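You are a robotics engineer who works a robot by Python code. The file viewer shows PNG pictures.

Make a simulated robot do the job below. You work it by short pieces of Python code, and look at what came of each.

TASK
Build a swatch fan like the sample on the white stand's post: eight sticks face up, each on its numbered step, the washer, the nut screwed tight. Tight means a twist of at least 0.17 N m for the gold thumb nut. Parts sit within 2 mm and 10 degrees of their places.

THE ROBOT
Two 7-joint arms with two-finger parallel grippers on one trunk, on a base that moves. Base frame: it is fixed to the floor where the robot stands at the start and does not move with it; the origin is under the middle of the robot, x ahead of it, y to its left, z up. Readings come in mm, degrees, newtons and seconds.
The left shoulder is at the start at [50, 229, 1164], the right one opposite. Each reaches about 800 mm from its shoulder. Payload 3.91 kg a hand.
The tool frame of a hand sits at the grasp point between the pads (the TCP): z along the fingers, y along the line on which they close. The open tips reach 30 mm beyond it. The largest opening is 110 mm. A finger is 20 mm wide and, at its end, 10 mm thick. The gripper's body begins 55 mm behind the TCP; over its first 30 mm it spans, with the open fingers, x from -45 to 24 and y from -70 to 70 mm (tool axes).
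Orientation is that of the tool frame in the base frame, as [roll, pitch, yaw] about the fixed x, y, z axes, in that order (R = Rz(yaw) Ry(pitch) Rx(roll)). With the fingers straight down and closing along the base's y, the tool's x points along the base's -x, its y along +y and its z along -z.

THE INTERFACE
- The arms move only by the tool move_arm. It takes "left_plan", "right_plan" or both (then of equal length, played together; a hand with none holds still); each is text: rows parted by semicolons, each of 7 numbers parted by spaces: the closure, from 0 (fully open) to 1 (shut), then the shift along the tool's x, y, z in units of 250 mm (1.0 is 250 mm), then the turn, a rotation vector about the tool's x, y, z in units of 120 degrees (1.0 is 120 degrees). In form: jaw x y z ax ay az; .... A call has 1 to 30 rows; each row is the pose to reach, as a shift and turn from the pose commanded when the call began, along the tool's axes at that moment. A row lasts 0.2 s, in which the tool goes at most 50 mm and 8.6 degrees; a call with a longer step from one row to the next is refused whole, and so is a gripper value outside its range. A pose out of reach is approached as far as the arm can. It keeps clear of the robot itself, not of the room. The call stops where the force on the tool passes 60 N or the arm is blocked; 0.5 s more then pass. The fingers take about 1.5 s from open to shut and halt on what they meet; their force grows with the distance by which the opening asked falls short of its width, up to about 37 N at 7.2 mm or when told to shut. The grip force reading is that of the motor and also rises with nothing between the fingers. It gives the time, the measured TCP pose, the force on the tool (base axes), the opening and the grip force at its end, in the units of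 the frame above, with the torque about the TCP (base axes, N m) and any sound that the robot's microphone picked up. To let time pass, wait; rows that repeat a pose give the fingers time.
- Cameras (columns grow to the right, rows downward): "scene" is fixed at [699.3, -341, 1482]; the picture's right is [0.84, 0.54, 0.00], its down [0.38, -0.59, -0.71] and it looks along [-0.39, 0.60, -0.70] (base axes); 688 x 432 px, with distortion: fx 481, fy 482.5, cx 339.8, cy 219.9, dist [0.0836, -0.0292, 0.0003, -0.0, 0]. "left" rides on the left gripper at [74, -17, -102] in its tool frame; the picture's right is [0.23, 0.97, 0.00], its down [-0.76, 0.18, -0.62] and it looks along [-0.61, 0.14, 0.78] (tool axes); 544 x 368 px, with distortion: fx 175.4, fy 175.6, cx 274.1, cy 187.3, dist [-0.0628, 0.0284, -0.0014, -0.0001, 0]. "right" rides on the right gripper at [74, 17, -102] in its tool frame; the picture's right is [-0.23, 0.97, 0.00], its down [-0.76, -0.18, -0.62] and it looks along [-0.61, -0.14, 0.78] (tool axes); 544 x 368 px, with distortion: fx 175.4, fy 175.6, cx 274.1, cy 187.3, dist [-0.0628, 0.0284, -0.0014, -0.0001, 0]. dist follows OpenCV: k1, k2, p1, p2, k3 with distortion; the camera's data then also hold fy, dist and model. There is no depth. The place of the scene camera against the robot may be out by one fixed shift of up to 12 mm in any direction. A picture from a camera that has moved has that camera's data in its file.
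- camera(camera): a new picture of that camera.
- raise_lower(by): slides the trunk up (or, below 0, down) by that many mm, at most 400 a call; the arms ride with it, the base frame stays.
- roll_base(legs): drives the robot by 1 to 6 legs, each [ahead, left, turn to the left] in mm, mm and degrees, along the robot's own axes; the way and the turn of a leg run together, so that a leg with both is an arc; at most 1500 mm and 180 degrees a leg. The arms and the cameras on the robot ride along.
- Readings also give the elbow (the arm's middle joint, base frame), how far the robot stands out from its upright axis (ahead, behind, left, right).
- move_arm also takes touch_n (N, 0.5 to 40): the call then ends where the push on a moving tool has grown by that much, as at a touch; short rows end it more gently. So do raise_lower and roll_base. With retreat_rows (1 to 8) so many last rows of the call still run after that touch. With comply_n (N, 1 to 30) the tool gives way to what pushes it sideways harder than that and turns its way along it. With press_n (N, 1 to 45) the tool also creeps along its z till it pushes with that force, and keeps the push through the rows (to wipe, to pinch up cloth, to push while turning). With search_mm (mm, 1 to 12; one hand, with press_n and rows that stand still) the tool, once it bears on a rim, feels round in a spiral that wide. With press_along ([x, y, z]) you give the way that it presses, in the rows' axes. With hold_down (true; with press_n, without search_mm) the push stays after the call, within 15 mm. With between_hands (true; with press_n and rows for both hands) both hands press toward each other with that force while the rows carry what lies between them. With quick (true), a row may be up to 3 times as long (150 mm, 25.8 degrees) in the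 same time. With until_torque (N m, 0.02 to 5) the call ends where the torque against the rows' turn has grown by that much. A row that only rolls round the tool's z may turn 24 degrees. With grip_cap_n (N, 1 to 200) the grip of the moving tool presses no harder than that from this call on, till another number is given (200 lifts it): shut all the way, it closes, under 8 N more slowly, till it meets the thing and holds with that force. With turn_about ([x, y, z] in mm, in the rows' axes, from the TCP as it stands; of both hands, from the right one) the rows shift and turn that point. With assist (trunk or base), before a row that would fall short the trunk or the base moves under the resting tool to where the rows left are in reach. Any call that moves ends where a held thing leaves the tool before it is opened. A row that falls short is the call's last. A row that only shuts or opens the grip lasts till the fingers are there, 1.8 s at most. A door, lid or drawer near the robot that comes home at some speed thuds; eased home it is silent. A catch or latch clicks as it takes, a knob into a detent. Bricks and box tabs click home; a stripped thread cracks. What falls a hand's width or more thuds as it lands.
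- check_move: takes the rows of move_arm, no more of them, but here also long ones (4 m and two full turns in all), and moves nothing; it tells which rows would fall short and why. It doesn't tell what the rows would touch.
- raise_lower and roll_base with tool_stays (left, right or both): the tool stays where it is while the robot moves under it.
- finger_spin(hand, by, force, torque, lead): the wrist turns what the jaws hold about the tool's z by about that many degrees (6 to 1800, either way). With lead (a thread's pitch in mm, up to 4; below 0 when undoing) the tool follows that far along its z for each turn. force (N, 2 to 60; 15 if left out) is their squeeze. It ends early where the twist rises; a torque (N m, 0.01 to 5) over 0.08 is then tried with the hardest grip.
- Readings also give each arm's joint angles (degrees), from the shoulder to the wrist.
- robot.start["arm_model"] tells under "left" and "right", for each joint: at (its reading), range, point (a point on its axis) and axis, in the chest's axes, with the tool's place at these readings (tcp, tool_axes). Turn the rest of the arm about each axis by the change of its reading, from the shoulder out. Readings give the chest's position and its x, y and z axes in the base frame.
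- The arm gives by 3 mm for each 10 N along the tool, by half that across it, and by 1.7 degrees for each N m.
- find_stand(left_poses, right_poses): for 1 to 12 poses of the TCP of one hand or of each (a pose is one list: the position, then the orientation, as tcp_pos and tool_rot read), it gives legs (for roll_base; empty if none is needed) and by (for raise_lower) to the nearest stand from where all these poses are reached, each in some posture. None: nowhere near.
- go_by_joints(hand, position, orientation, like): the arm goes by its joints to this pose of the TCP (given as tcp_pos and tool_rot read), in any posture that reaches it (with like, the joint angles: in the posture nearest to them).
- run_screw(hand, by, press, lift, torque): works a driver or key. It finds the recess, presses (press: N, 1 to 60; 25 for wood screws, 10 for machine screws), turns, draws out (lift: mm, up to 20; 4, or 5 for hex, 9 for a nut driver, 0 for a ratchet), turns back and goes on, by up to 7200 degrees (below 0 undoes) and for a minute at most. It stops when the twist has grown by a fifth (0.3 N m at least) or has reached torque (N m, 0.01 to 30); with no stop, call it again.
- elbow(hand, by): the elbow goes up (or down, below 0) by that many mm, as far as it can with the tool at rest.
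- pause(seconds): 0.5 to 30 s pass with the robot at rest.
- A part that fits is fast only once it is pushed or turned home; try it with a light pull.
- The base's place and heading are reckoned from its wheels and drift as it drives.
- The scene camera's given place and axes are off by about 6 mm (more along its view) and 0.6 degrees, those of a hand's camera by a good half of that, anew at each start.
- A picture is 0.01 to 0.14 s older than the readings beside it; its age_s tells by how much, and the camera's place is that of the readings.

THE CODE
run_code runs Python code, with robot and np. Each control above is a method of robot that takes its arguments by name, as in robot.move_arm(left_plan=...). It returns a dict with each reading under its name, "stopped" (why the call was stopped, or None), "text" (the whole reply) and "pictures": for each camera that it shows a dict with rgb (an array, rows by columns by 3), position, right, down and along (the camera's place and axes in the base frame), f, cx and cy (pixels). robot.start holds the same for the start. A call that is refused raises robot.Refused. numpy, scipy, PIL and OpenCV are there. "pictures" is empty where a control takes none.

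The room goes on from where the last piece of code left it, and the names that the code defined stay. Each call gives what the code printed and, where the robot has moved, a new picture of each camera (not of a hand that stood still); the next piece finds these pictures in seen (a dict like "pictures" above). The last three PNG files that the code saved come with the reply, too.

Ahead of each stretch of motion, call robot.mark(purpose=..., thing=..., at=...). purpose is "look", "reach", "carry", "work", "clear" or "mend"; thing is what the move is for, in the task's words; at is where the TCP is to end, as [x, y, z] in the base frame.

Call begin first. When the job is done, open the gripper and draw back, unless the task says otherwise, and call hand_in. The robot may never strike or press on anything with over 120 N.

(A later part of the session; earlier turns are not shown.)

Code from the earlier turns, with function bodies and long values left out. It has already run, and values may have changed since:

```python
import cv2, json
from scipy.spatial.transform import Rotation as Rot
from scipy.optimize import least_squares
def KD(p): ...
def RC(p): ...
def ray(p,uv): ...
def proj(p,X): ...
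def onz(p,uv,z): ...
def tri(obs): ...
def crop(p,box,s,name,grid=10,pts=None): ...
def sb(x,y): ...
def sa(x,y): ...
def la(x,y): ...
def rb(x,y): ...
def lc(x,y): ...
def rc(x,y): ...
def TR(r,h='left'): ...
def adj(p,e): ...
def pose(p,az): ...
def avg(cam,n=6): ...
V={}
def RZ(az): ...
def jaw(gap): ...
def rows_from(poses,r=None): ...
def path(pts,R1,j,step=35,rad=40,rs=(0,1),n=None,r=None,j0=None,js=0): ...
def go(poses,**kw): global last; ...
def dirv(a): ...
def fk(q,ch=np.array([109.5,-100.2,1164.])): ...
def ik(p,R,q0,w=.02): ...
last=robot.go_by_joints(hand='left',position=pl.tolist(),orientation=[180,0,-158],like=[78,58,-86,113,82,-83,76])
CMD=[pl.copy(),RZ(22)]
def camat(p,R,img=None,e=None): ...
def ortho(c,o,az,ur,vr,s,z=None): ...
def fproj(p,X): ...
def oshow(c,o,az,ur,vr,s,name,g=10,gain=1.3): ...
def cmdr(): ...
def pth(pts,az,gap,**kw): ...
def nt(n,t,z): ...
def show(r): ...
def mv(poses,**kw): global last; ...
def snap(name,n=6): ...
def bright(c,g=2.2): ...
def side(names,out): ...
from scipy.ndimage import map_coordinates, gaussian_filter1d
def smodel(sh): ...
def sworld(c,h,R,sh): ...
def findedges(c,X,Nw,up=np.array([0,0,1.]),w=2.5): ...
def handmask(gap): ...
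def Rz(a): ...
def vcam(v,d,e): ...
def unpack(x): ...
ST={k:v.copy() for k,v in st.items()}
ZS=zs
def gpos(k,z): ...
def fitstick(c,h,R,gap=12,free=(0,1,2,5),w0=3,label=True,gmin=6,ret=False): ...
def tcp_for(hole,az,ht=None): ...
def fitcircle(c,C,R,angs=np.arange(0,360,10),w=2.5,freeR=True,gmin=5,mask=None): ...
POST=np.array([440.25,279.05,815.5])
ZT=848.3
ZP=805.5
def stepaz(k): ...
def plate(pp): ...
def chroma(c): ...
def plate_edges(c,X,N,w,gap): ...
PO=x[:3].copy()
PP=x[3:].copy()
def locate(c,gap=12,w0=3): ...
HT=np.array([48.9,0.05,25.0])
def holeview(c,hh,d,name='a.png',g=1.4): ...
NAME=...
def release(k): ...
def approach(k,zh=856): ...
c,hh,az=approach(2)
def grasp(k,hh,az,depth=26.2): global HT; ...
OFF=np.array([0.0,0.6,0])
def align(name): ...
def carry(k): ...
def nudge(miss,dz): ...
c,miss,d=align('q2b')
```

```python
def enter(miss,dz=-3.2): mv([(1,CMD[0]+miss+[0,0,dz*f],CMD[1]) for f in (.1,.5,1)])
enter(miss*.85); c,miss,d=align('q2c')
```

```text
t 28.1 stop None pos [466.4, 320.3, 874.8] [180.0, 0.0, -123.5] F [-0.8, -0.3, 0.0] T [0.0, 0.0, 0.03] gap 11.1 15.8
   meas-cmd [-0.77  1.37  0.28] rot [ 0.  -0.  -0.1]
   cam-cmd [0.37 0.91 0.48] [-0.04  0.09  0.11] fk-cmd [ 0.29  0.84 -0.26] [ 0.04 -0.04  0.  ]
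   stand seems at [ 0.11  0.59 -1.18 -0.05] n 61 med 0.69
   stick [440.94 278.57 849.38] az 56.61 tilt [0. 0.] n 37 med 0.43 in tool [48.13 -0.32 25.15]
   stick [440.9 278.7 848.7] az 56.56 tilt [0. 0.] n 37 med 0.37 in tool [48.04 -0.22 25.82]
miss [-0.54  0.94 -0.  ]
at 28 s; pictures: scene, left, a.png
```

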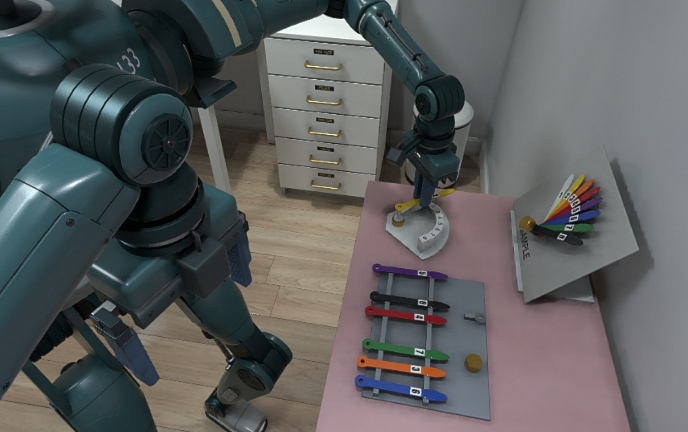

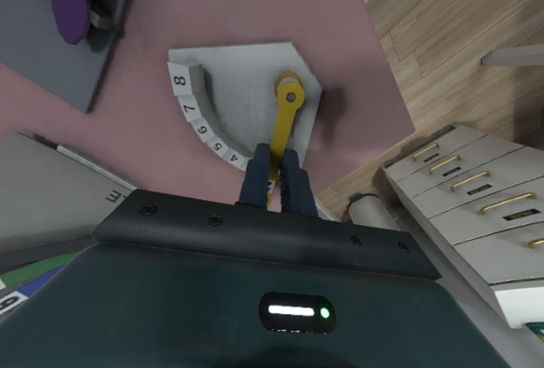

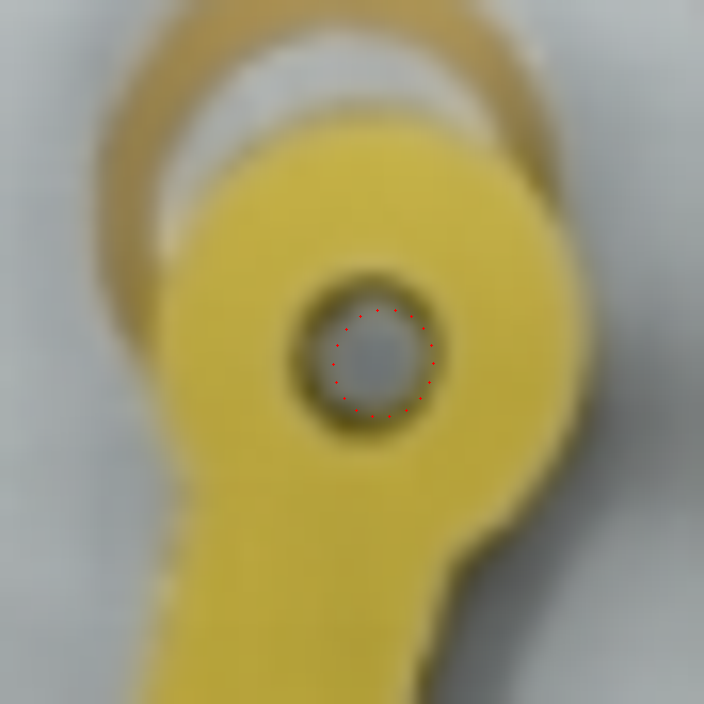

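```python
def cv_(n): return camat(V[n][2],V[n][3],V[n][0])
X0,N0=plate(PP)
for nme,out in(('q2c','a.png'),('q1b','b.png')):
    cc=cv_(nme); x=locate(cc); Xw=X0@Rz(PO[2]+x[3]).T+[PO[0]+x[0],PO[1]+x[1],ZP+x[2]]
    uv,n,ok=plate_edges(cc,Xw,N0@Rz(PO[2]+x[3]).T,1.2,12); print((((fproj(cc,Xw)-uv)*n).sum(1)*ok).round(1))
    crop(bright(cc,1.3),(160,0,340,180),6,out,pts=uv[ok])
for nme in('q1','q1b','q2','q2b','q2c'):
    print(nme,fitcircle(cv_(nme),POST,12,np.arange(205,365,6),freeR=False,w=2)[0]-[POST[0],POST[1],12])
```

```text
stand seems at [ 0.11  0.59 -1.18 -0.05] n 61 med 0.69
[ 0.  -0.3 -0.6 -0.3 -0.1  0.4  0.5 -0.7 -0.8 -0.7  0.1  0.  -0.2  0.
  0.2  0.2  0.   0.1  0.1  0.1  0.  -0.1 -0.3 -0.2  0.   0.   0.   0.
  0.   0.   0.   0.   0.  -0.3 -0.3 -0.1  0.  -0.5  0.2  0.3 -0.1  0.4
  0.7 -0.8  0.3  0.4  0.6  0.1  0.2  0.2 -0.1 -0.1 -0.1 -0.1 -0.1 -0.
 -0.   0.  -0.  -0.  -1.1  0.   0.  -0.  -0.5 -0.5  0.  -0.8 -0.   0.1
  0.2  0.  -0.2  0.2  0.1  0.2  0.3  0.   0.  -0.   0.  -0.  -0.   0.
 -0.  -0.   0.   0.   0.   0.  -0. ]
   stand seems at [ 0.06  0.9  -0.81  0.22] n 68 med 0.64
[ 0.4  0.3 -0.1 -0.2  0.   0.4  0.7  0.5  0.   0.2 -0.1 -0.2 -0.1 -0.2
 -0.1 -0.2  0.   0.   0.1 -0.1  0.1  0.   0.   0.  -0.  -0.   0.   0.
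 -0.  -0.   0.   0.   0.3  0.3  0.2 -0.1 -0.   0.  -0.1 -0.3 -0.3 -0.2
 -0.2  0.  -0.5 -0.6  0.4  0.8  0.8 -0.2 -0.4  0.4  0.5  0.6  0.3 -0.5
 -0.5 -0.7 -0.  -0.2  0.1  0.1 -0.2 -0.8 -0.3  0.2  0.   0.1 -0.3  0.1
 -0.1  0.3  0.4  0.   0.   0.3  0.1  0.   0.2  0.1  0.1  0.1  0.   0.
 -0.  -0.  -0.   0.  -0.   0.   0. ]
q1 [0.45 0.7  0.  ]
q1b [0.52 0.53 0.  ]
q2 [ 0.74 -1.41  0.  ]
q2b [ 0.6  -1.28  0.  ]
q2c [ 0.14 -0.37  0.  ]
at 28 s; pictures: a.png, b.png
```

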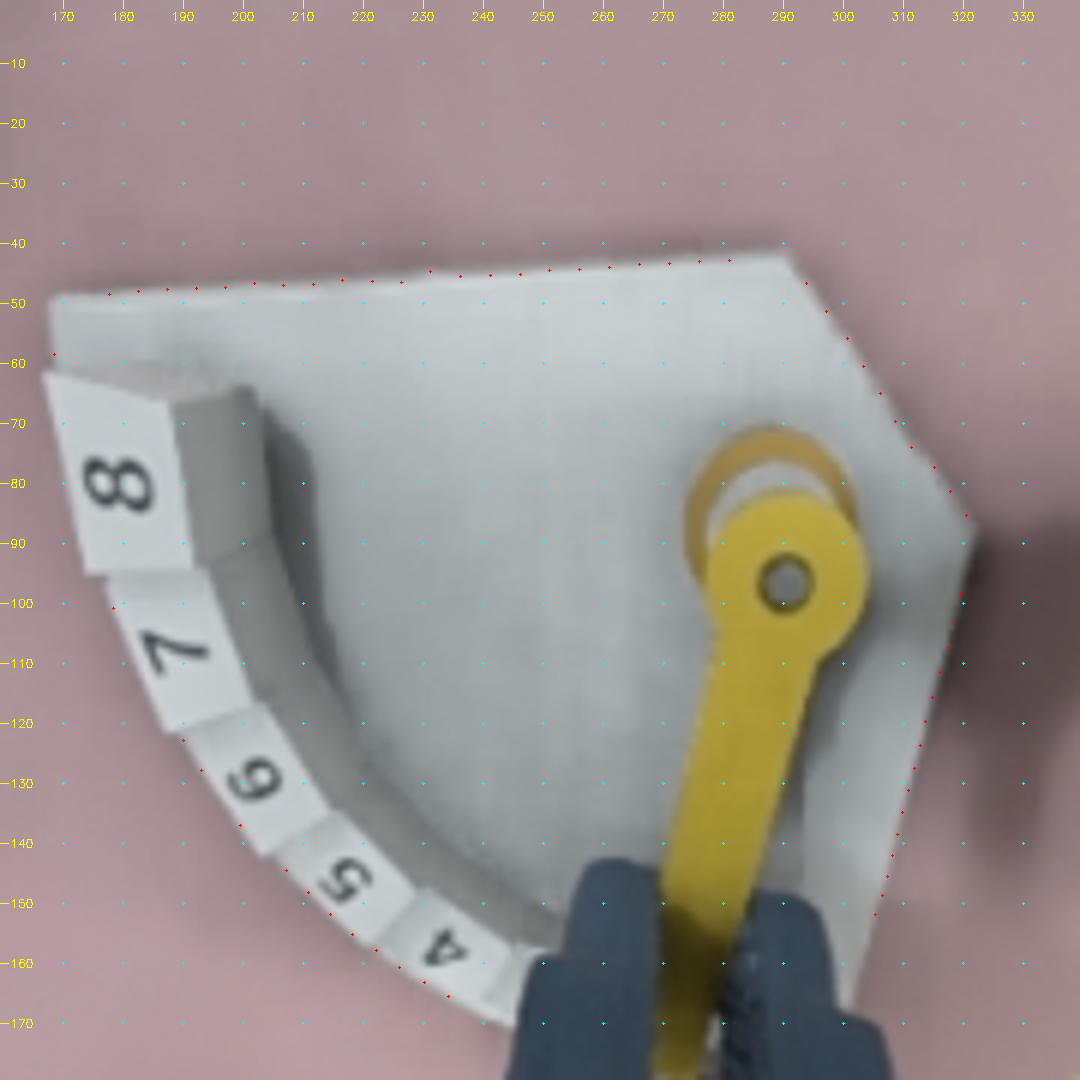

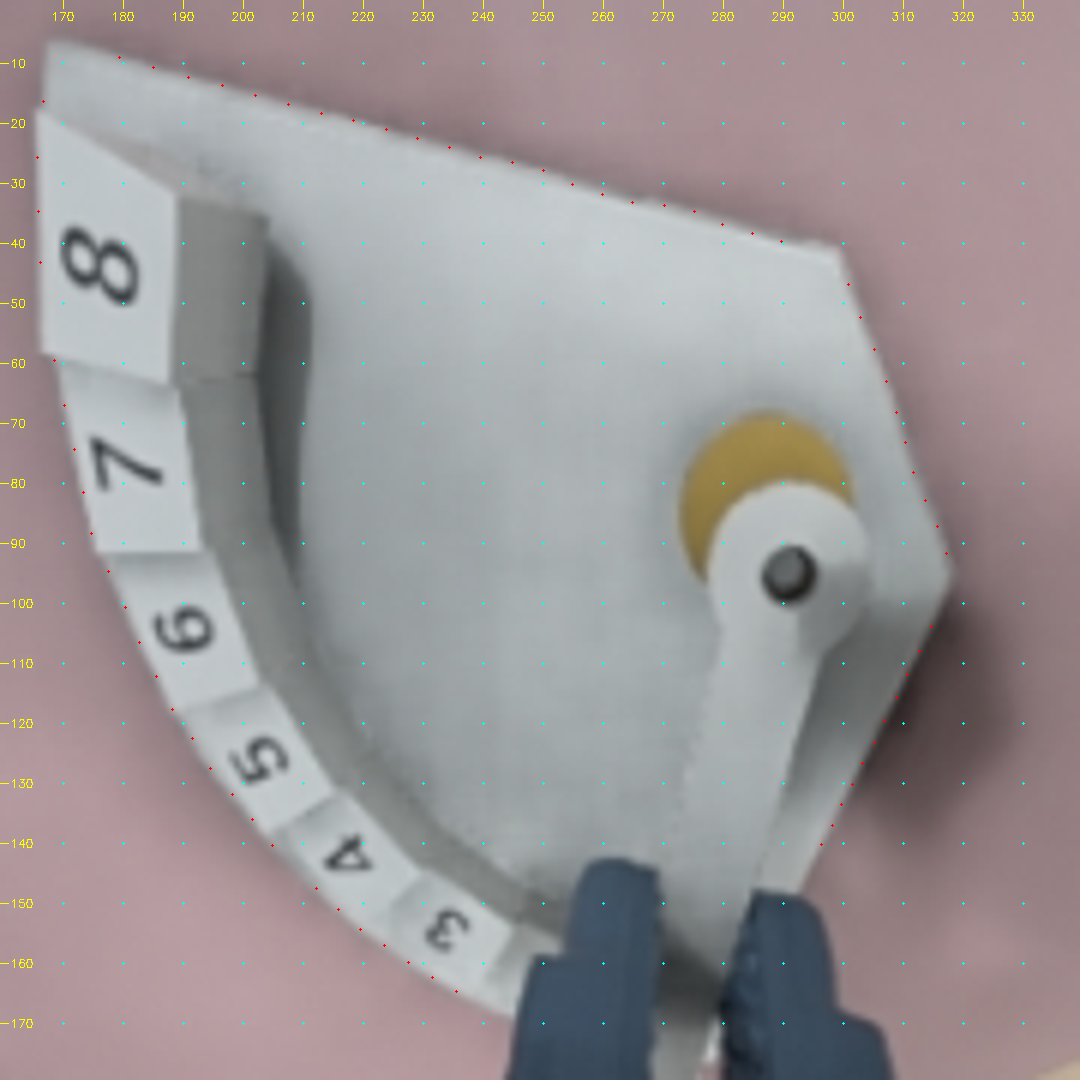

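```python
# shape: plate corners (4x2, stand frame), plate z, collar R, step r0, r1, step az offset, step z offset
SP=np.array([-21.4,-21.6,-21.4,21.6,52.3,83.6,52.3,-83.6,-10,12,71.7,85.4,0,0.])
def standm(sp,k0):
    C=sp[:8].reshape(4,2); X=[];N=[];K=[]
    for A,B,n in((C[0],C[1],14),(C[1],C[2],30),(C[3],C[0],30)):
        d=(B-A)/np.linalg.norm(B-A)
        for t in np.linspace(.08,.92,n): X.append([*(A+(B-A)*t),sp[8]]);N.append([-d[1],d[0],0]);K.append(0)
    X=list(np.array(X)@Rz(21.9).T);N=list(np.array(N)@Rz(21.9).T)
    for a in range(0,360,6): X.append(sp[9]*dirv(a));N.append(dirv(a));K.append(1)
    for k in range(k0,9):
        a=stepaz(k)+sp[12]
        for r_,sg in((sp[10],-1),(sp[11],1)):
            for t in np.linspace(.2,.8,6): X.append(r_*(t*dirv(a-7)+(1-t)*dirv(a+7))+[0,0,3*(k-1)+sp[13]]);N.append(sg*dirv(a));K.append(2+(sg>0))
    return np.array(X)+POST,np.array(N),np.array(K)
def stickmask(c,h,az,m):
    for pts in([9.8*dirv(a) for a in range(0,360,20)],[x*dirv(az)+y*dirv(az+90) for x,y in((0,-7),(0,7),(122,10),(122,-10))]):
        cv2.fillConvexPoly(m,cv2.convexHull(fproj(c,np.array(pts)+h).round().astype(np.int32)),1)
def stand_obs(c,sp,placed,held,w,gap):
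    X,N,K=standm(sp,placed+2); uv,n,g=findedges(c,X,N,w=w); m=np.zeros((368,544),np.uint8)
    for k in range(1,placed+1): stickmask(c,POST+[0,0,3*k],stepaz(k),m)
    if held is not None: stickmask(camat(np.zeros(3),RZ(0)),RZ(0)@held,0,m)
    m=cv2.dilate(m,np.ones((3,3),np.uint8))|handmask(gap); ii=np.clip(uv.round().astype(int),0,[543,367])
    f=c['f32']; col=lambda p:np.stack([map_coordinates(f[...,k],[p[:,1],p[:,0]],order=1) for k in range(3)],-1)
    o=col(uv+2*n); pink=o[:,0]/(o[:,1]+1)>1.13
    return uv,n,(g>6)&(m[ii[:,1],ii[:,0]]==0)&(pink|(K==1)|(K==2))&(K!=3)
def dcam(nme,d):
    q,_,p,R=V[nme]; Rr=Rot.from_rotvec(np.radians(d[3:])).as_matrix(); top=np.array([POST[0],POST[1],ZT])
    return camat(top+Rr@(p-top)-d[:3],Rr@R,q)
vs={'p1':(0,HT,12),'q1':(0,HT,12),'q1b':(0,HT,12),'r1':(0,HT,12),'q2':(1,HT,12),'q2b':(1,HT,12),'q2c':(1,HT,12)}
tipobs={'p1':(325.7,97.9),'q1':(291-22+355/16-.5,96-22+355/16-.5),'q2b':(290-22+367/16-.5,97-22+351/16-.5),'q2c':(290-22+369/16-.5,97-22+355/16-.5)}
print([fproj(cv_(n),V[n][2]+V[n][3]@h) for n,h in(('q1',[48.85,-.11,25]),('q2b',[47.98,-.23,25.82]),('q2c',[48.04,-.22,25.82]))])
PR=np.array([1.5,1.5,.7,.12,.12,.3]); x=np.r_[SP,np.zeros(6*len(vs))]
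for w in(2.5,1.2):
    O={n:stand_obs(dcam(n,x[14+6*i:20+6*i]),x[:14],a,h,w,g) for i,(n,(a,h,g)) in enumerate(vs.items())}
    def res(x):
        r=[(x[:14]-SP)/1.]; M={a:standm(x[:14],a+2)[0] for a in(0,1)}
        for i,(n,(a,h,g)) in enumerate(vs.items()):
            d=x[14+6*i:20+6*i]; cc=dcam(n,d); uv,nn,ok=O[n]; e_=(((fproj(cc,M[a])-uv)*nn).sum(1)/.3)[ok]
            r+=[np.sign(e_)*np.sqrt(np.log1p(e_*e_)),d/PR]
            if n in tipobs: r.append((fproj(cc,np.array([POST[0],POST[1],ZT]))[0]-tipobs[n])/.2)
        return np.concatenate(r)
    s=least_squares(res,x,max_nfev=20); x=s.x
print(x[:14],s.cost,len(s.fun))
for i,n in enumerate(vs):
    d=x[14+6*i:20+6*i]; print(n,d,O[n][2].sum(),(fproj(dcam(n,d),np.array([POST[0],POST[1],ZT]))[0]-tipobs[n]) if n in tipobs else '')
SP2=x[:14].copy()
def locate2(nme,placed,held,gap=12):
    d=np.zeros(6); M=standm(SP2,placed+2)[0]
    for w in(3,1.2):
        uv,nn,ok=stand_obs(dcam(nme,d),SP2,placed,held,w,gap)
        def f(d):
            e_=(((fproj(dcam(nme,d),M)-uv)*nn).sum(1)/.3)[ok]; return np.r_[np.sign(e_)*np.sqrt(np.log1p(e_*e_)),d/PR]
        s=least_squares(f,d); d=s.x
    print('   post seems off by',d,'n',ok.sum(),'med',np.median(np.abs(s.fun)).round(2)); return d
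```

```text
[array([[291.04,  95.6 ]]), array([[290.41,  96.68]]), array([[290.45,  96.59]])]
[-21.29 -21.84 -21.83  21.83  52.15  83.78  52.52 -83.34 -10.56  12.02
  71.09  85.4    0.35   0.42] 186.78647144445878 881
p1 [ 0.39 -0.28  1.2  -0.01  0.05  0.13] 125 [-0.06  0.13]
q1 [ 0.3   0.86  0.44  0.02  0.11 -0.09] 117 [-0.31 -0.16]
q1b [ 0.38  0.64 -0.23 -0.04 -0.02 -0.07] 122 
r1 [-0.02  0.55 -1.27 -0.08 -0.01 -0.04] 121 
q2 [ 0.89 -1.18  0.37 -0.02  0.05 -0.09] 121 
q2b [ 0.76 -0.56 -0.55  0.11  0.05  0.1 ] 103 [-0.22 -0.26]
q2c [ 0.4  -0.05 -0.6  -0.03 -0.08 -0.07] 108 [ 0.28 -0.09]
at 28 s; pictures: none, as the robot has not moved
```

```python
def align(name,k):
    c=snap(name); d=locate2(name,k-1,HT); a0=np.degrees(np.arctan2(-CMD[1][1,0],-CMD[1][0,0]))
    hh,az=fitstick(c,CMD[0]+CMD[1]@HT,Rz(a0),label=False,free=(0,1,5))
    holeview(c,hh,d); miss=(POST+d[:3]-hh)*[1,1,0]; print('miss',miss); return c,miss,d
def lower(k,miss,dz=-1.0):
    t=CMD[0]+miss; t[2]=POST[2]+3*(k-1)+dz+30.4; a0=np.degrees(np.arctan2(-CMD[1][1,0],-CMD[1][0,0]))
    return mv(pth([CMD[0]+miss+[0,0,-1],t],a0,0,n=8,rad=.5),touch_n=4)
lower(2,np.array([-.25,.3,0])); c,miss,d=align('r2',2)
crop(bright(c,1.3),(200,20,380,220),5,'a.png')
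```

```text
t 30.0 stop None pos [467.0, 321.1, 848.9] [180.0, 0.0, -123.5] F [-0.5, 0.0, 0.3] T [0.01, 0.01, -0.02] gap 11.1 15.2
   meas-cmd [0.08 1.87 1.  ] rot [ 0.   0.  -0.1]
   cam-cmd [0.32 0.11 2.  ] [-0.1  -0.03  0.16] fk-cmd [-0.74  0.54 -1.09] [ 0.01  0.09 -0.09]
   post seems off by [ 0.62 -0.4  -0.67 -0.01  0.05 -0.19] n 120 med 0.55
   stick [440.6  279.01 822.08] az 56.37 tilt [0. 0.] n 36 med 0.53 in tool [48.06 -0.17 25.82]
miss [ 0.27 -0.36 -0.  ]
at 30 s; pictures: scene, left, a.png
```

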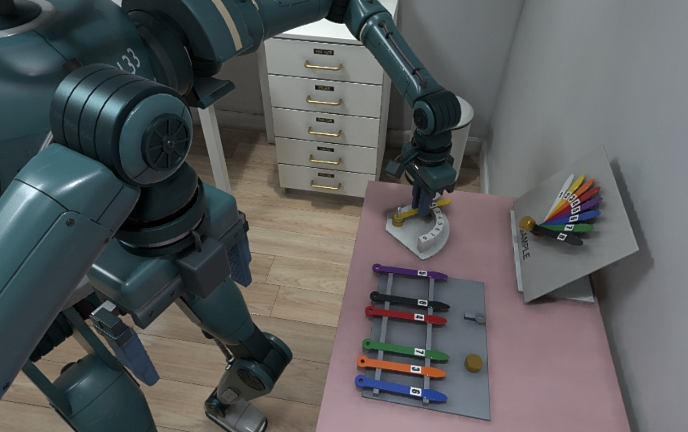

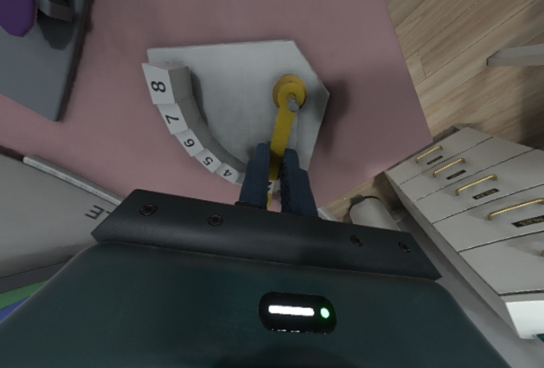

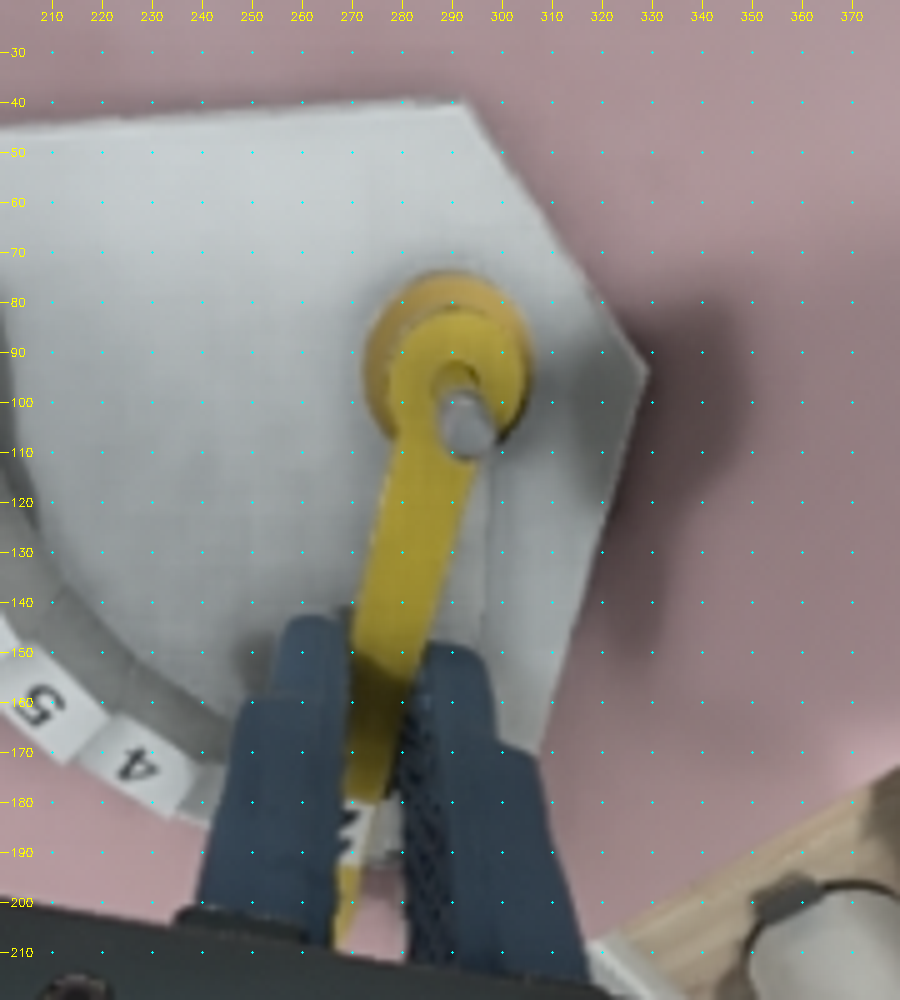

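```python
release(2); c,hh,az=approach(3)
crop(bright(c,1.3),(225,60,544,240),4,'a.png')
crop(avg('scene'),(370,170,480,280),8,'b.png')
```

```text
t 30.6 stop None pos [467.3, 320.7, 848.9] [-179.9, 0.0, -123.5] F [0.4, -1.2, 2.5] T [-0.02, 0.0, -0.02] gap 20.0 0.1
   meas-cmd [0.38 1.47 1.  ] rot [-0.06 -0.08 -0.1 ]
t 34.4 stop None pos [576.1, 2.7, 855.1] [179.8, -0.1, -156.2] F [-0.5, -0.1, 0.0] T [-0.01, -0.01, 0.0] gap 20.5 0.1
   meas-cmd [-0.94  0.12 -0.9 ] rot [0.14 0.17 0.19]
   cam-cmd [ 1.06 -1.07 -0.5 ] [0.14 0.19 0.23] fk-cmd [-0.38  0.9  -0.13] [0.19 0.15 0.16]
   stick [533.58 -17.75 820.4 ] az 23.41 tilt [0. 0.] n 56 med 0.39 in tool [47.97 -1.22 35.6 ]
   vs map [ 0.52 -1.1   0.02] -0.19613150788197586
at 34 s; pictures: scene, left, a.png, b.png
```

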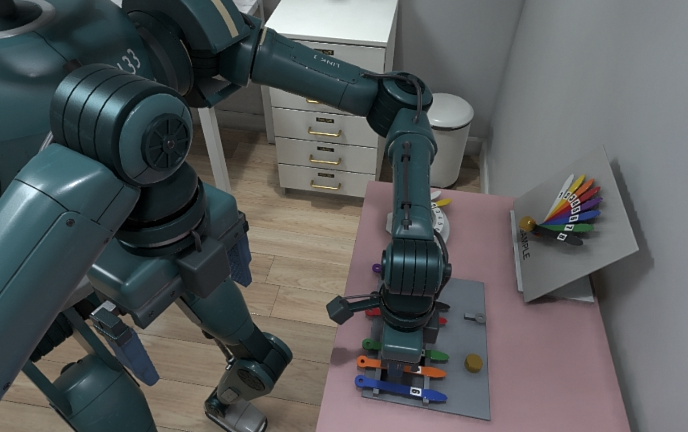

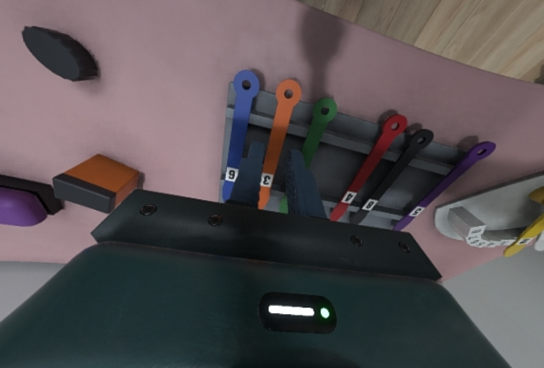

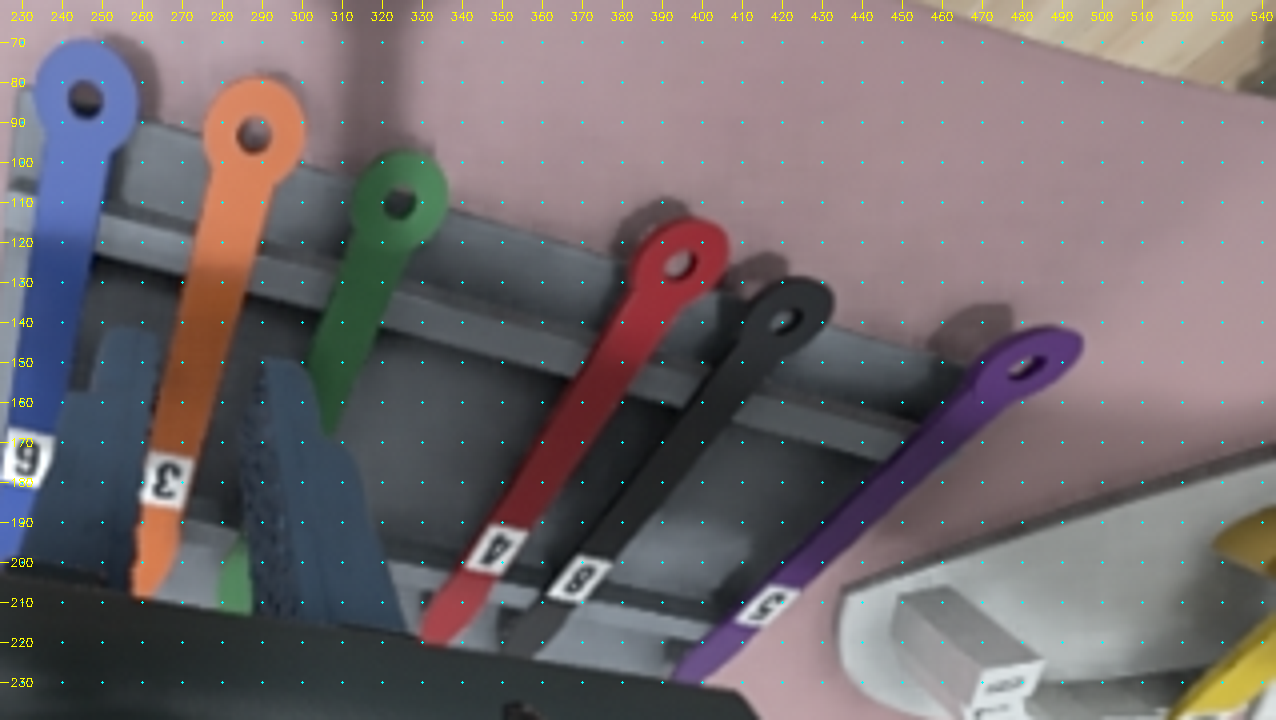

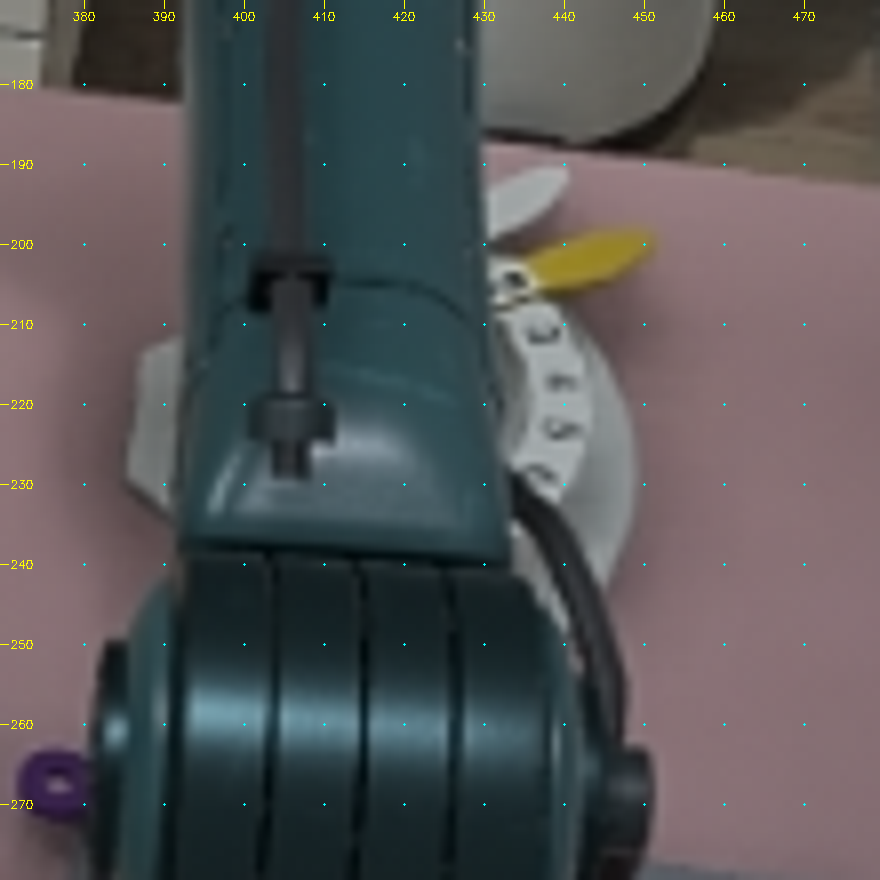

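```python
OFF=np.array([0.5,-0.4,0])
def carry(k):
    a=stepaz(k)+.4; t=tcp_for(np.array([POST[0],POST[1],ZT+4.8])+OFF,a)
    robot.mark(purpose='carry',thing=NAME[k],at=tcp_for(POST+[0,0,3*k],a).tolist())
    rows=pth([[CMD[0][0],CMD[0][1],895],[t[0],t[1],900],t+[0,0,3]],a,0,step=30,rad=22,rs=(.15,.9))
    mv(rows+[(1,t+[0,0,1],RZ(a)),(1,t,RZ(a))])
    return align('q%d'%k,k)
def take(k,hh,az):
    h=hh.copy(); h[:2]=(hh[:2]+ST[k][:2])/2
    grasp(k,h,az,26.4)
    assert 10.3<last['left_finger_gap']<12 and abs(HT[0]-48)<2.5 and abs(HT[1])<1.2, 'grip looks wrong'
take(3,hh,az); c,miss,d=carry(3)
```

```text
t 36.2 stop None pos [577.6, 2.3, 849.0] [179.8, -0.1, -156.2] F [0.4, -1.2, -0.4] T [0.01, 0.02, 0.02] gap 11.3 14.9
   meas-cmd [0.45 0.43 2.21] rot [0.14 0.17 0.29]
   cam-cmd [0.12 0.54 1.31] [0.1  0.19 0.4 ] fk-cmd [-0.89  0.57  0.93] [0.12 0.16 0.21]
   stick [533.15 -17.21 819.96] az 22.97 tilt [0. 0.] n 39 med 0.32 in tool [47.96  0.05 26.83]
t 40.3 stop None pos [475.6, 311.9, 879.6] [-179.9, 0.1, -137.5] F [0.4, 0.4, 0.6] T [-0.01, 0.02, 0.01] gap 11.3 15.2
   meas-cmd [-0.37  0.7  -0.33] rot [-0.01 -0.14 -0.3 ]
   cam-cmd [-0.33  0.06  0.37] [-0.06 -0.07 -0.03] fk-cmd [-2.29  0.66 -0.09] [-0.11 -0.14 -0.3 ]
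   post seems off by [ 0.46 -0.81  0.22 -0.05  0.05 -0.33] n 118 med 0.54
   stick [440.72 278.49 853.1 ] az 42.53 tilt [0. 0.] n 37 med 0.34 in tool [48.09 -0.04 26.83]
miss [-0.01 -0.25 -0.  ]
at 40 s; pictures: scene, left, a.png
```

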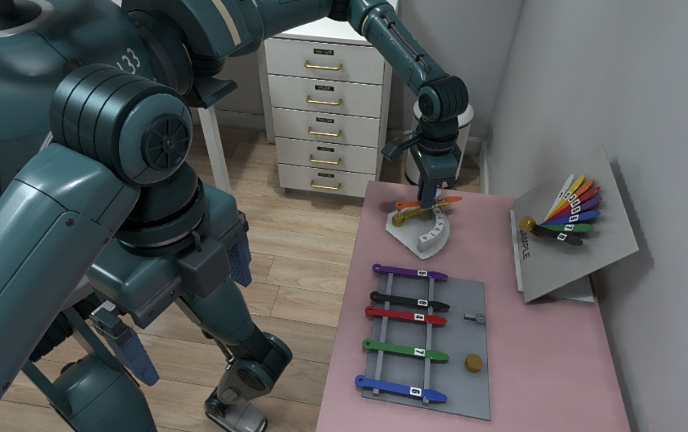

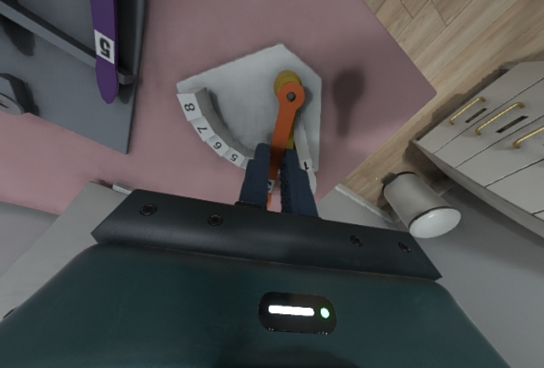

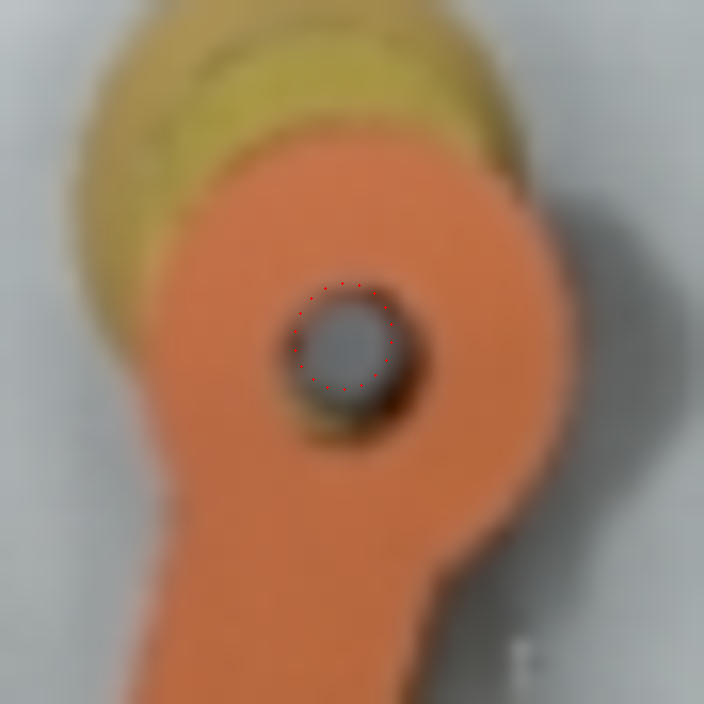

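```python
def lower(k,miss,dz=-0.6):
    t=CMD[0]+miss; t[2]=POST[2]+3*(k-1)+dz+30.4; a0=np.degrees(np.arctan2(-CMD[1][1,0],-CMD[1][0,0])); p=CMD[0]+miss
    D=p[2]-t[2]; n=max(2,int(np.ceil((D-5)/4.8)))
    zs=[.5,2,4]+list(np.linspace(4,D-1.2,n+1)[1:])+[D]
    return mv([(1,p-[0,0,z],CMD[1]) for z in zs],touch_n=4)
lower(3,np.array([.1,0,0])); c,miss,d=align('r3',3)
crop(bright(c,1.3),(200,20,380,220),4,'a.png')
```

```text
t 42.4 stop None pos [476.3, 310.9, 851.9] [-179.9, 0.0, -137.5] F [-0.4, 0.7, -0.6] T [0.0, 0.0, 0.0] gap 11.3 15.1
   meas-cmd [ 0.23 -0.3   0.6 ] rot [-0.07 -0.07 -0.3 ]
   cam-cmd [0.37 0.46 0.2 ] [-0.07 -0.13 -0.08] fk-cmd [-2.76  0.63  1.22] [-0.06 -0.06 -0.38]
   post seems off by [ 0.71 -0.78 -1.15 -0.05  0.05 -0.27] n 118 med 0.47
   stick [440.72 278.43 824.47] az 42.30 tilt [0. 0.] n 33 med 0.56 in tool [48.2  -0.02 26.83]
miss [ 0.25 -0.16 -0.  ]
at 42 s; pictures: scene, left, a.png
```

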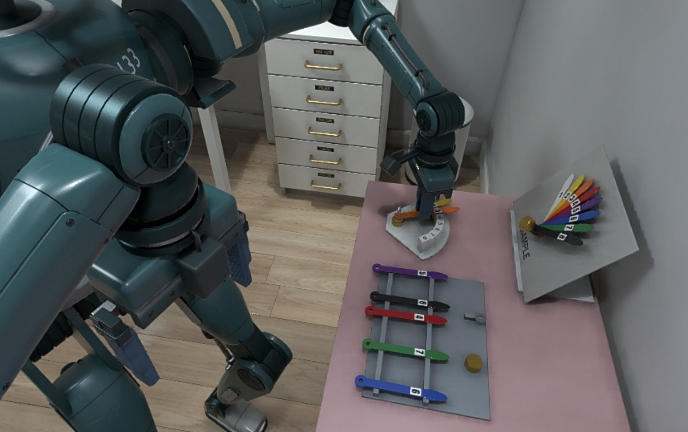

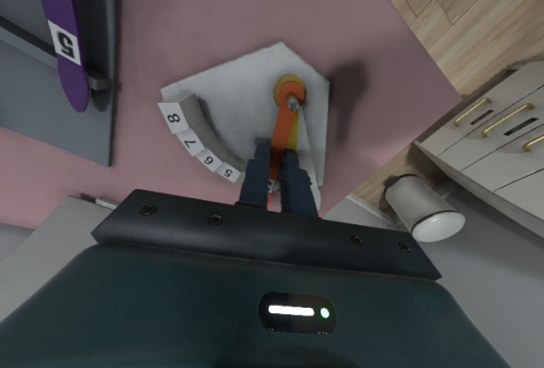

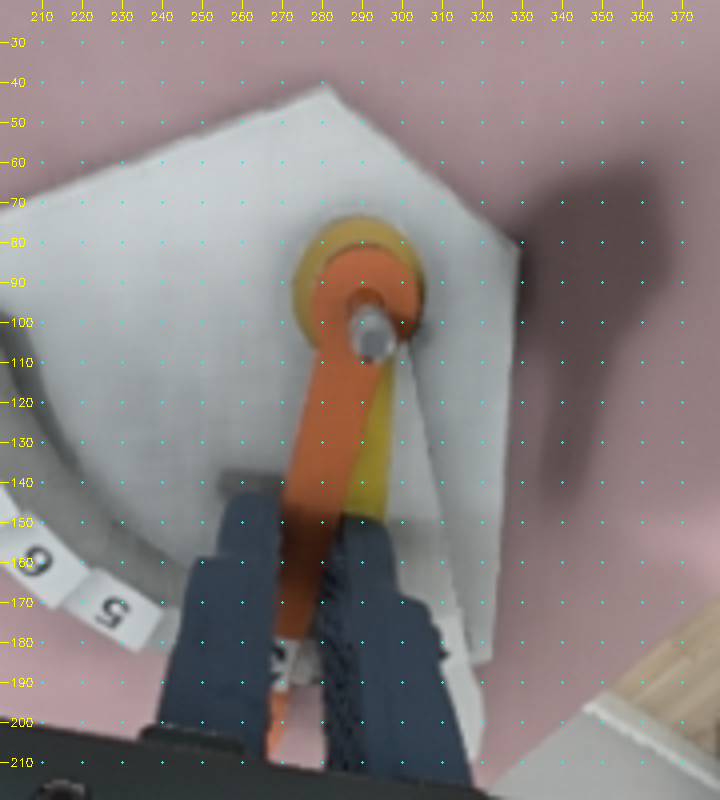

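```python
def fetch(k):
    global HT
    g=gpos(k,846.65); a=ST[k][2]; robot.mark(purpose='reach',thing=NAME[k],at=g.tolist())
    rows=pth([[CMD[0][0],CMD[0][1],897],[g[0],g[1],890],g+[0,0,6]],a,20,step=32,rad=22,rs=(.12,.85))
    mv(rows+[(jaw(20),g+[0,0,1.5],RZ(a)),(jaw(20),g,RZ(a)),(1.0,g,RZ(a))],grip_cap_n=15)
    assert not last['stopped']
    c=snap('g%d'%k); h2,a2,uv=fitstick(c,np.r_[ST[k][:2],ZS],Rz(a),label=False,ret=True,gmin=4)
    h2,a2,uv=fitstick(c,np.r_[h2[:2],820.3+np.clip((h2[2]-820.3)/2,-.4,.4)],Rz(a),label=False,ret=True,free=(0,1,5),gmin=4)
    HT=CMD[1].T@(h2-CMD[0]); crop(bright(c,1.4),(235,65,345,215),5,'g.png',pts=uv)
    assert 10.3<last['left_finger_gap']<12 and abs(HT[0]-48)<2.5 and abs(HT[1])<1.2, 'grip looks wrong'
OFF=np.array([0.6,-0.6,0])
release(3); fetch(4); c,miss,d=carry(4)
```

```text
t 43.0 stop None pos [476.3, 310.9, 851.6] [-179.9, 0.1, -137.3] F [-0.4, 0.5, 0.4] T [0.01, -0.01, -0.01] gap 20.0 0.0
   meas-cmd [ 0.23 -0.3   0.3 ] rot [-0.01 -0.14 -0.1 ]
t 47.1 stop None pos [543.4, 85.7, 846.9] [179.7, 0.0, -156.3] F [0.5, 0.7, -0.4] T [0.03, -0.02, 0.04] gap 11.4 14.8
   meas-cmd [-0.13  0.22  0.25] rot [0.27 0.12 0.06]
   cam-cmd [ 1.84 -0.93 -0.25] [0.21 0.07 0.21] fk-cmd [-1.47  0.53  1.07] [ 0.28 -0.09  0.17]
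   stick [499.03  65.87 820.42] az 23.50 tilt [0. 0.] n 39 med 0.3 in tool [48.62 -0.12 26.23]
   stick [499.05  65.88 820.36] az 23.53 tilt [0. 0.] n 39 med 0.34 in tool [48.61 -0.12 26.29]
t 50.2 stop None pos [483.7, 302.9, 879.9] [-179.8, 0.0, -151.2] F [-0.4, 1.3, 0.0] T [-0.02, 0.0, -0.02] gap 11.4 14.6
   meas-cmd [0.31 0.93 0.51] rot [-0.18 -0.1   0.  ]
   cam-cmd [0.47 1.27 1.31] [-0.09 -0.05  0.15] fk-cmd [-2.27  1.44  0.7 ] [-0.04  0.   -0.  ]
   post seems off by [ 0.13 -1.06 -0.7  -0.02  0.05 -0.24] n 111 med 0.5
   stick [441.02 278.66 853.1 ] az 28.18 tilt [0. 0.] n 36 med 0.4 in tool [48.36 -0.02 26.29]
miss [-0.64 -0.67 -0.  ]
at 50 s; pictures: scene, left, g.png, a.png
```

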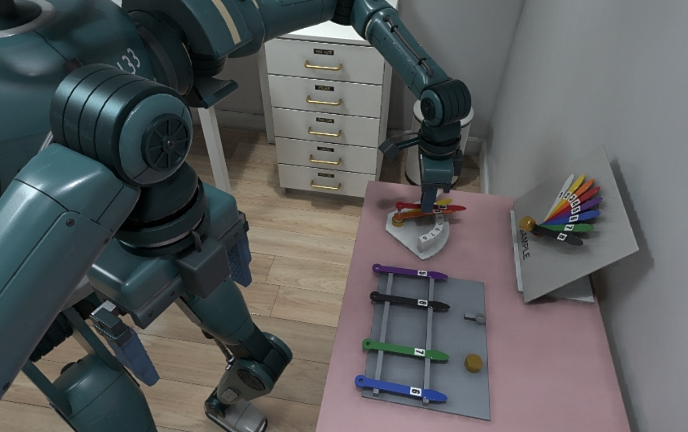

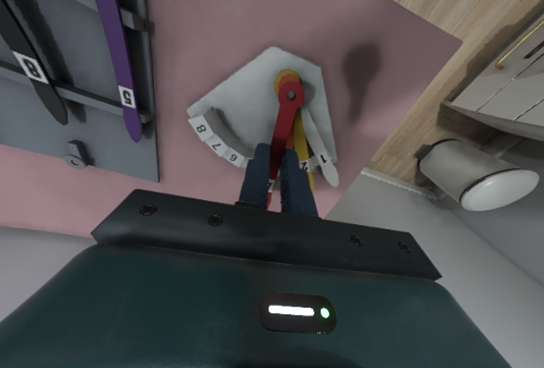

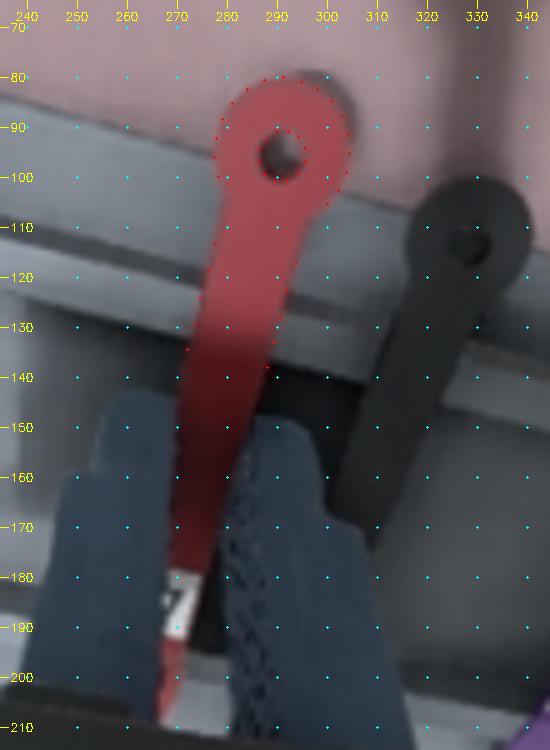

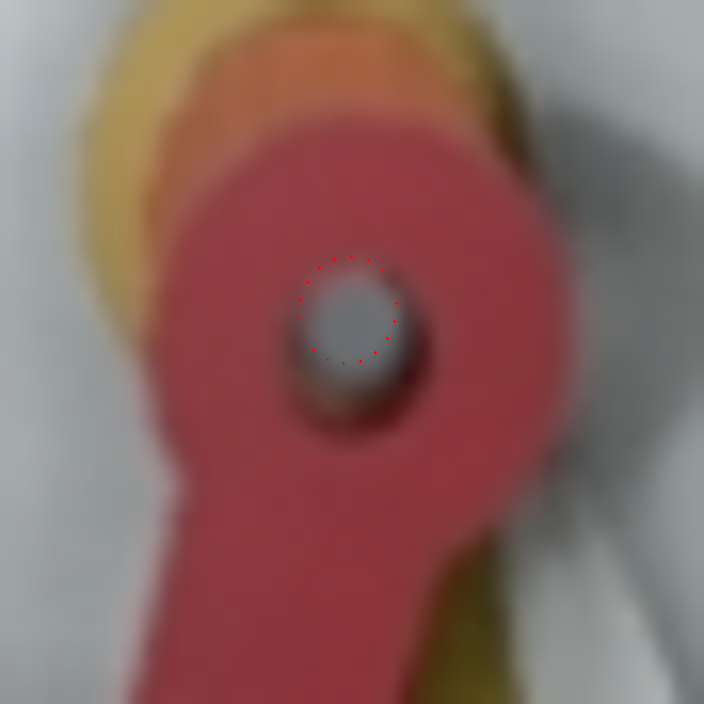

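```python
lower(4,np.array([-.3,-.3,0])); c,miss,d=align('r4',4)
crop(bright(c,1.3),(200,20,380,220),4,'a.png')
```

```text
t 52.3 stop None pos [482.2, 301.4, 856.7] [-179.8, 0.1, -151.2] F [0.1, 1.7, 0.8] T [-0.03, 0.03, -0.04] gap 11.4 14.9
   meas-cmd [-0.89 -0.27  2.4 ] rot [-0.13 -0.18 -0.  ]
   cam-cmd [1.77 1.37 1.3 ] [-0.03 -0.13  0.16] fk-cmd [-2.2   1.31  1.63] [ 0.02 -0.13  0.05]
   post seems off by [ 0.25 -0.62 -1.52 -0.05  0.04 -0.25] n 110 med 0.55
   stick [440.51 278.16 828.01] az 28.96 tilt [0. 0.] n 31 med 0.39 in tool [48.64 -0.09 26.29]
miss [-0.01  0.27 -0.  ]
at 52 s; pictures: scene, left, a.png
```

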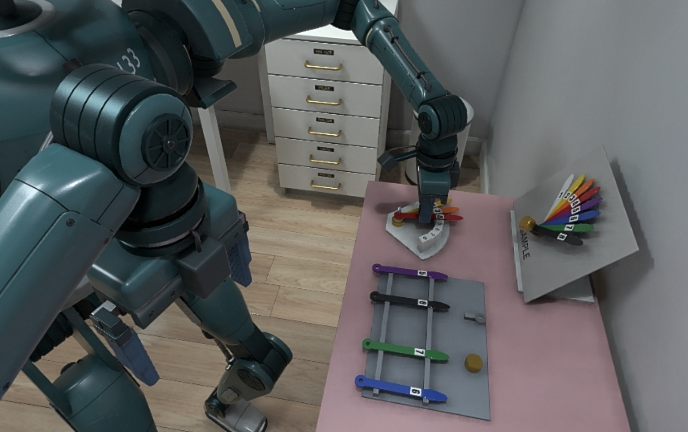

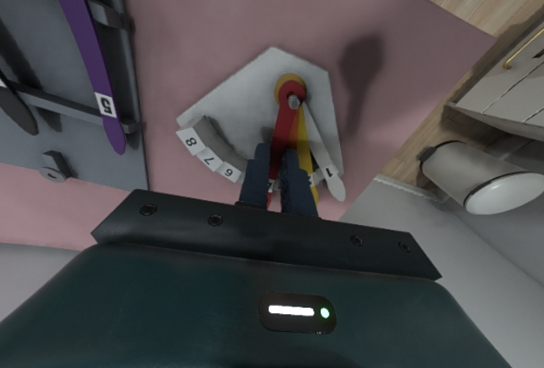

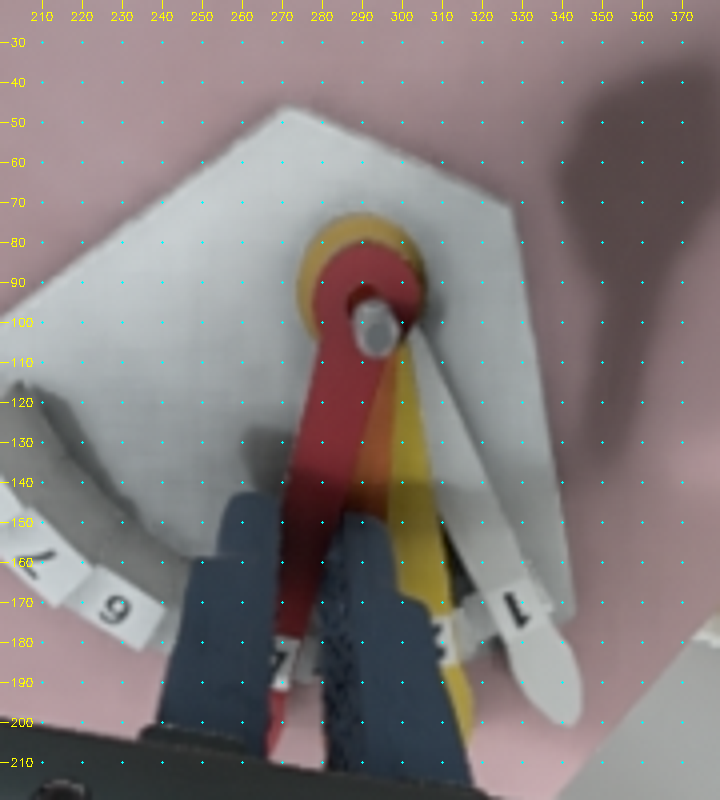

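```python
OFF=np.array([0.35,-0.7,0])
release(4); fetch(5); c5=cv_('g5'); crop(bright(c5,1.3),(330,110,544,250),5,'b.png'); c,miss,d=carry(5)
```

```text
t 52.9 stop None pos [482.1, 301.3, 856.5] [-179.8, 0.1, -151.2] F [0.0, -0.2, -0.3] T [0.02, -0.02, 0.0] gap 20.1 0.1
   meas-cmd [-0.99 -0.37  2.2 ] rot [-0.13 -0.18 -0.  ]
t 56.2 stop None pos [509.5, 168.0, 846.0] [179.9, 0.2, -156.7] F [-0.1, 0.4, 0.5] T [-0.02, -0.01, -0.01] gap 11.1 14.9
   meas-cmd [-0.63 -0.14 -0.65] rot [ 0.17 -0.14  0.09]
   cam-cmd [ 0.48 -1.05  0.25] [ 0.1  -0.05  0.3 ] fk-cmd [-1.01 -0.2   0.08] [ 0.15 -0.14  0.04]
   stick [466.27 149.01 820.89] az 23.38 tilt [0. 0.] n 38 med 0.51 in tool [47.85 -0.29 25.76]
   stick [466.3  149.08 820.6 ] az 23.44 tilt [0. 0.] n 38 med 0.48 in tool [47.8  -0.24 26.05]
t 58.8 stop None pos [487.1, 290.8, 879.6] [179.9, -0.1, -164.9] F [0.6, -0.4, 0.2] T [0.01, -0.01, 0.0] gap 11.1 15.1
   meas-cmd [0.35 0.01 0.45] rot [0.07 0.12 0.3 ]
   cam-cmd [-0.75 -1.35  0.25] [0.11 0.16 0.41] fk-cmd [-0.83  0.19  1.01] [0.11 0.1  0.39]
   post seems off by [ 0.61 -0.24 -0.68 -0.04  0.05 -0.02] n 107 med 0.69
   stick [440.39 278.31 853.1 ] az 14.97 tilt [0. 0.] n 33 med 0.28 in tool [48.01 -0.22 26.05]
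miss [ 0.47  0.5  -0.  ]
at 59 s; pictures: scene, left, g.png, b.png, a.png
```

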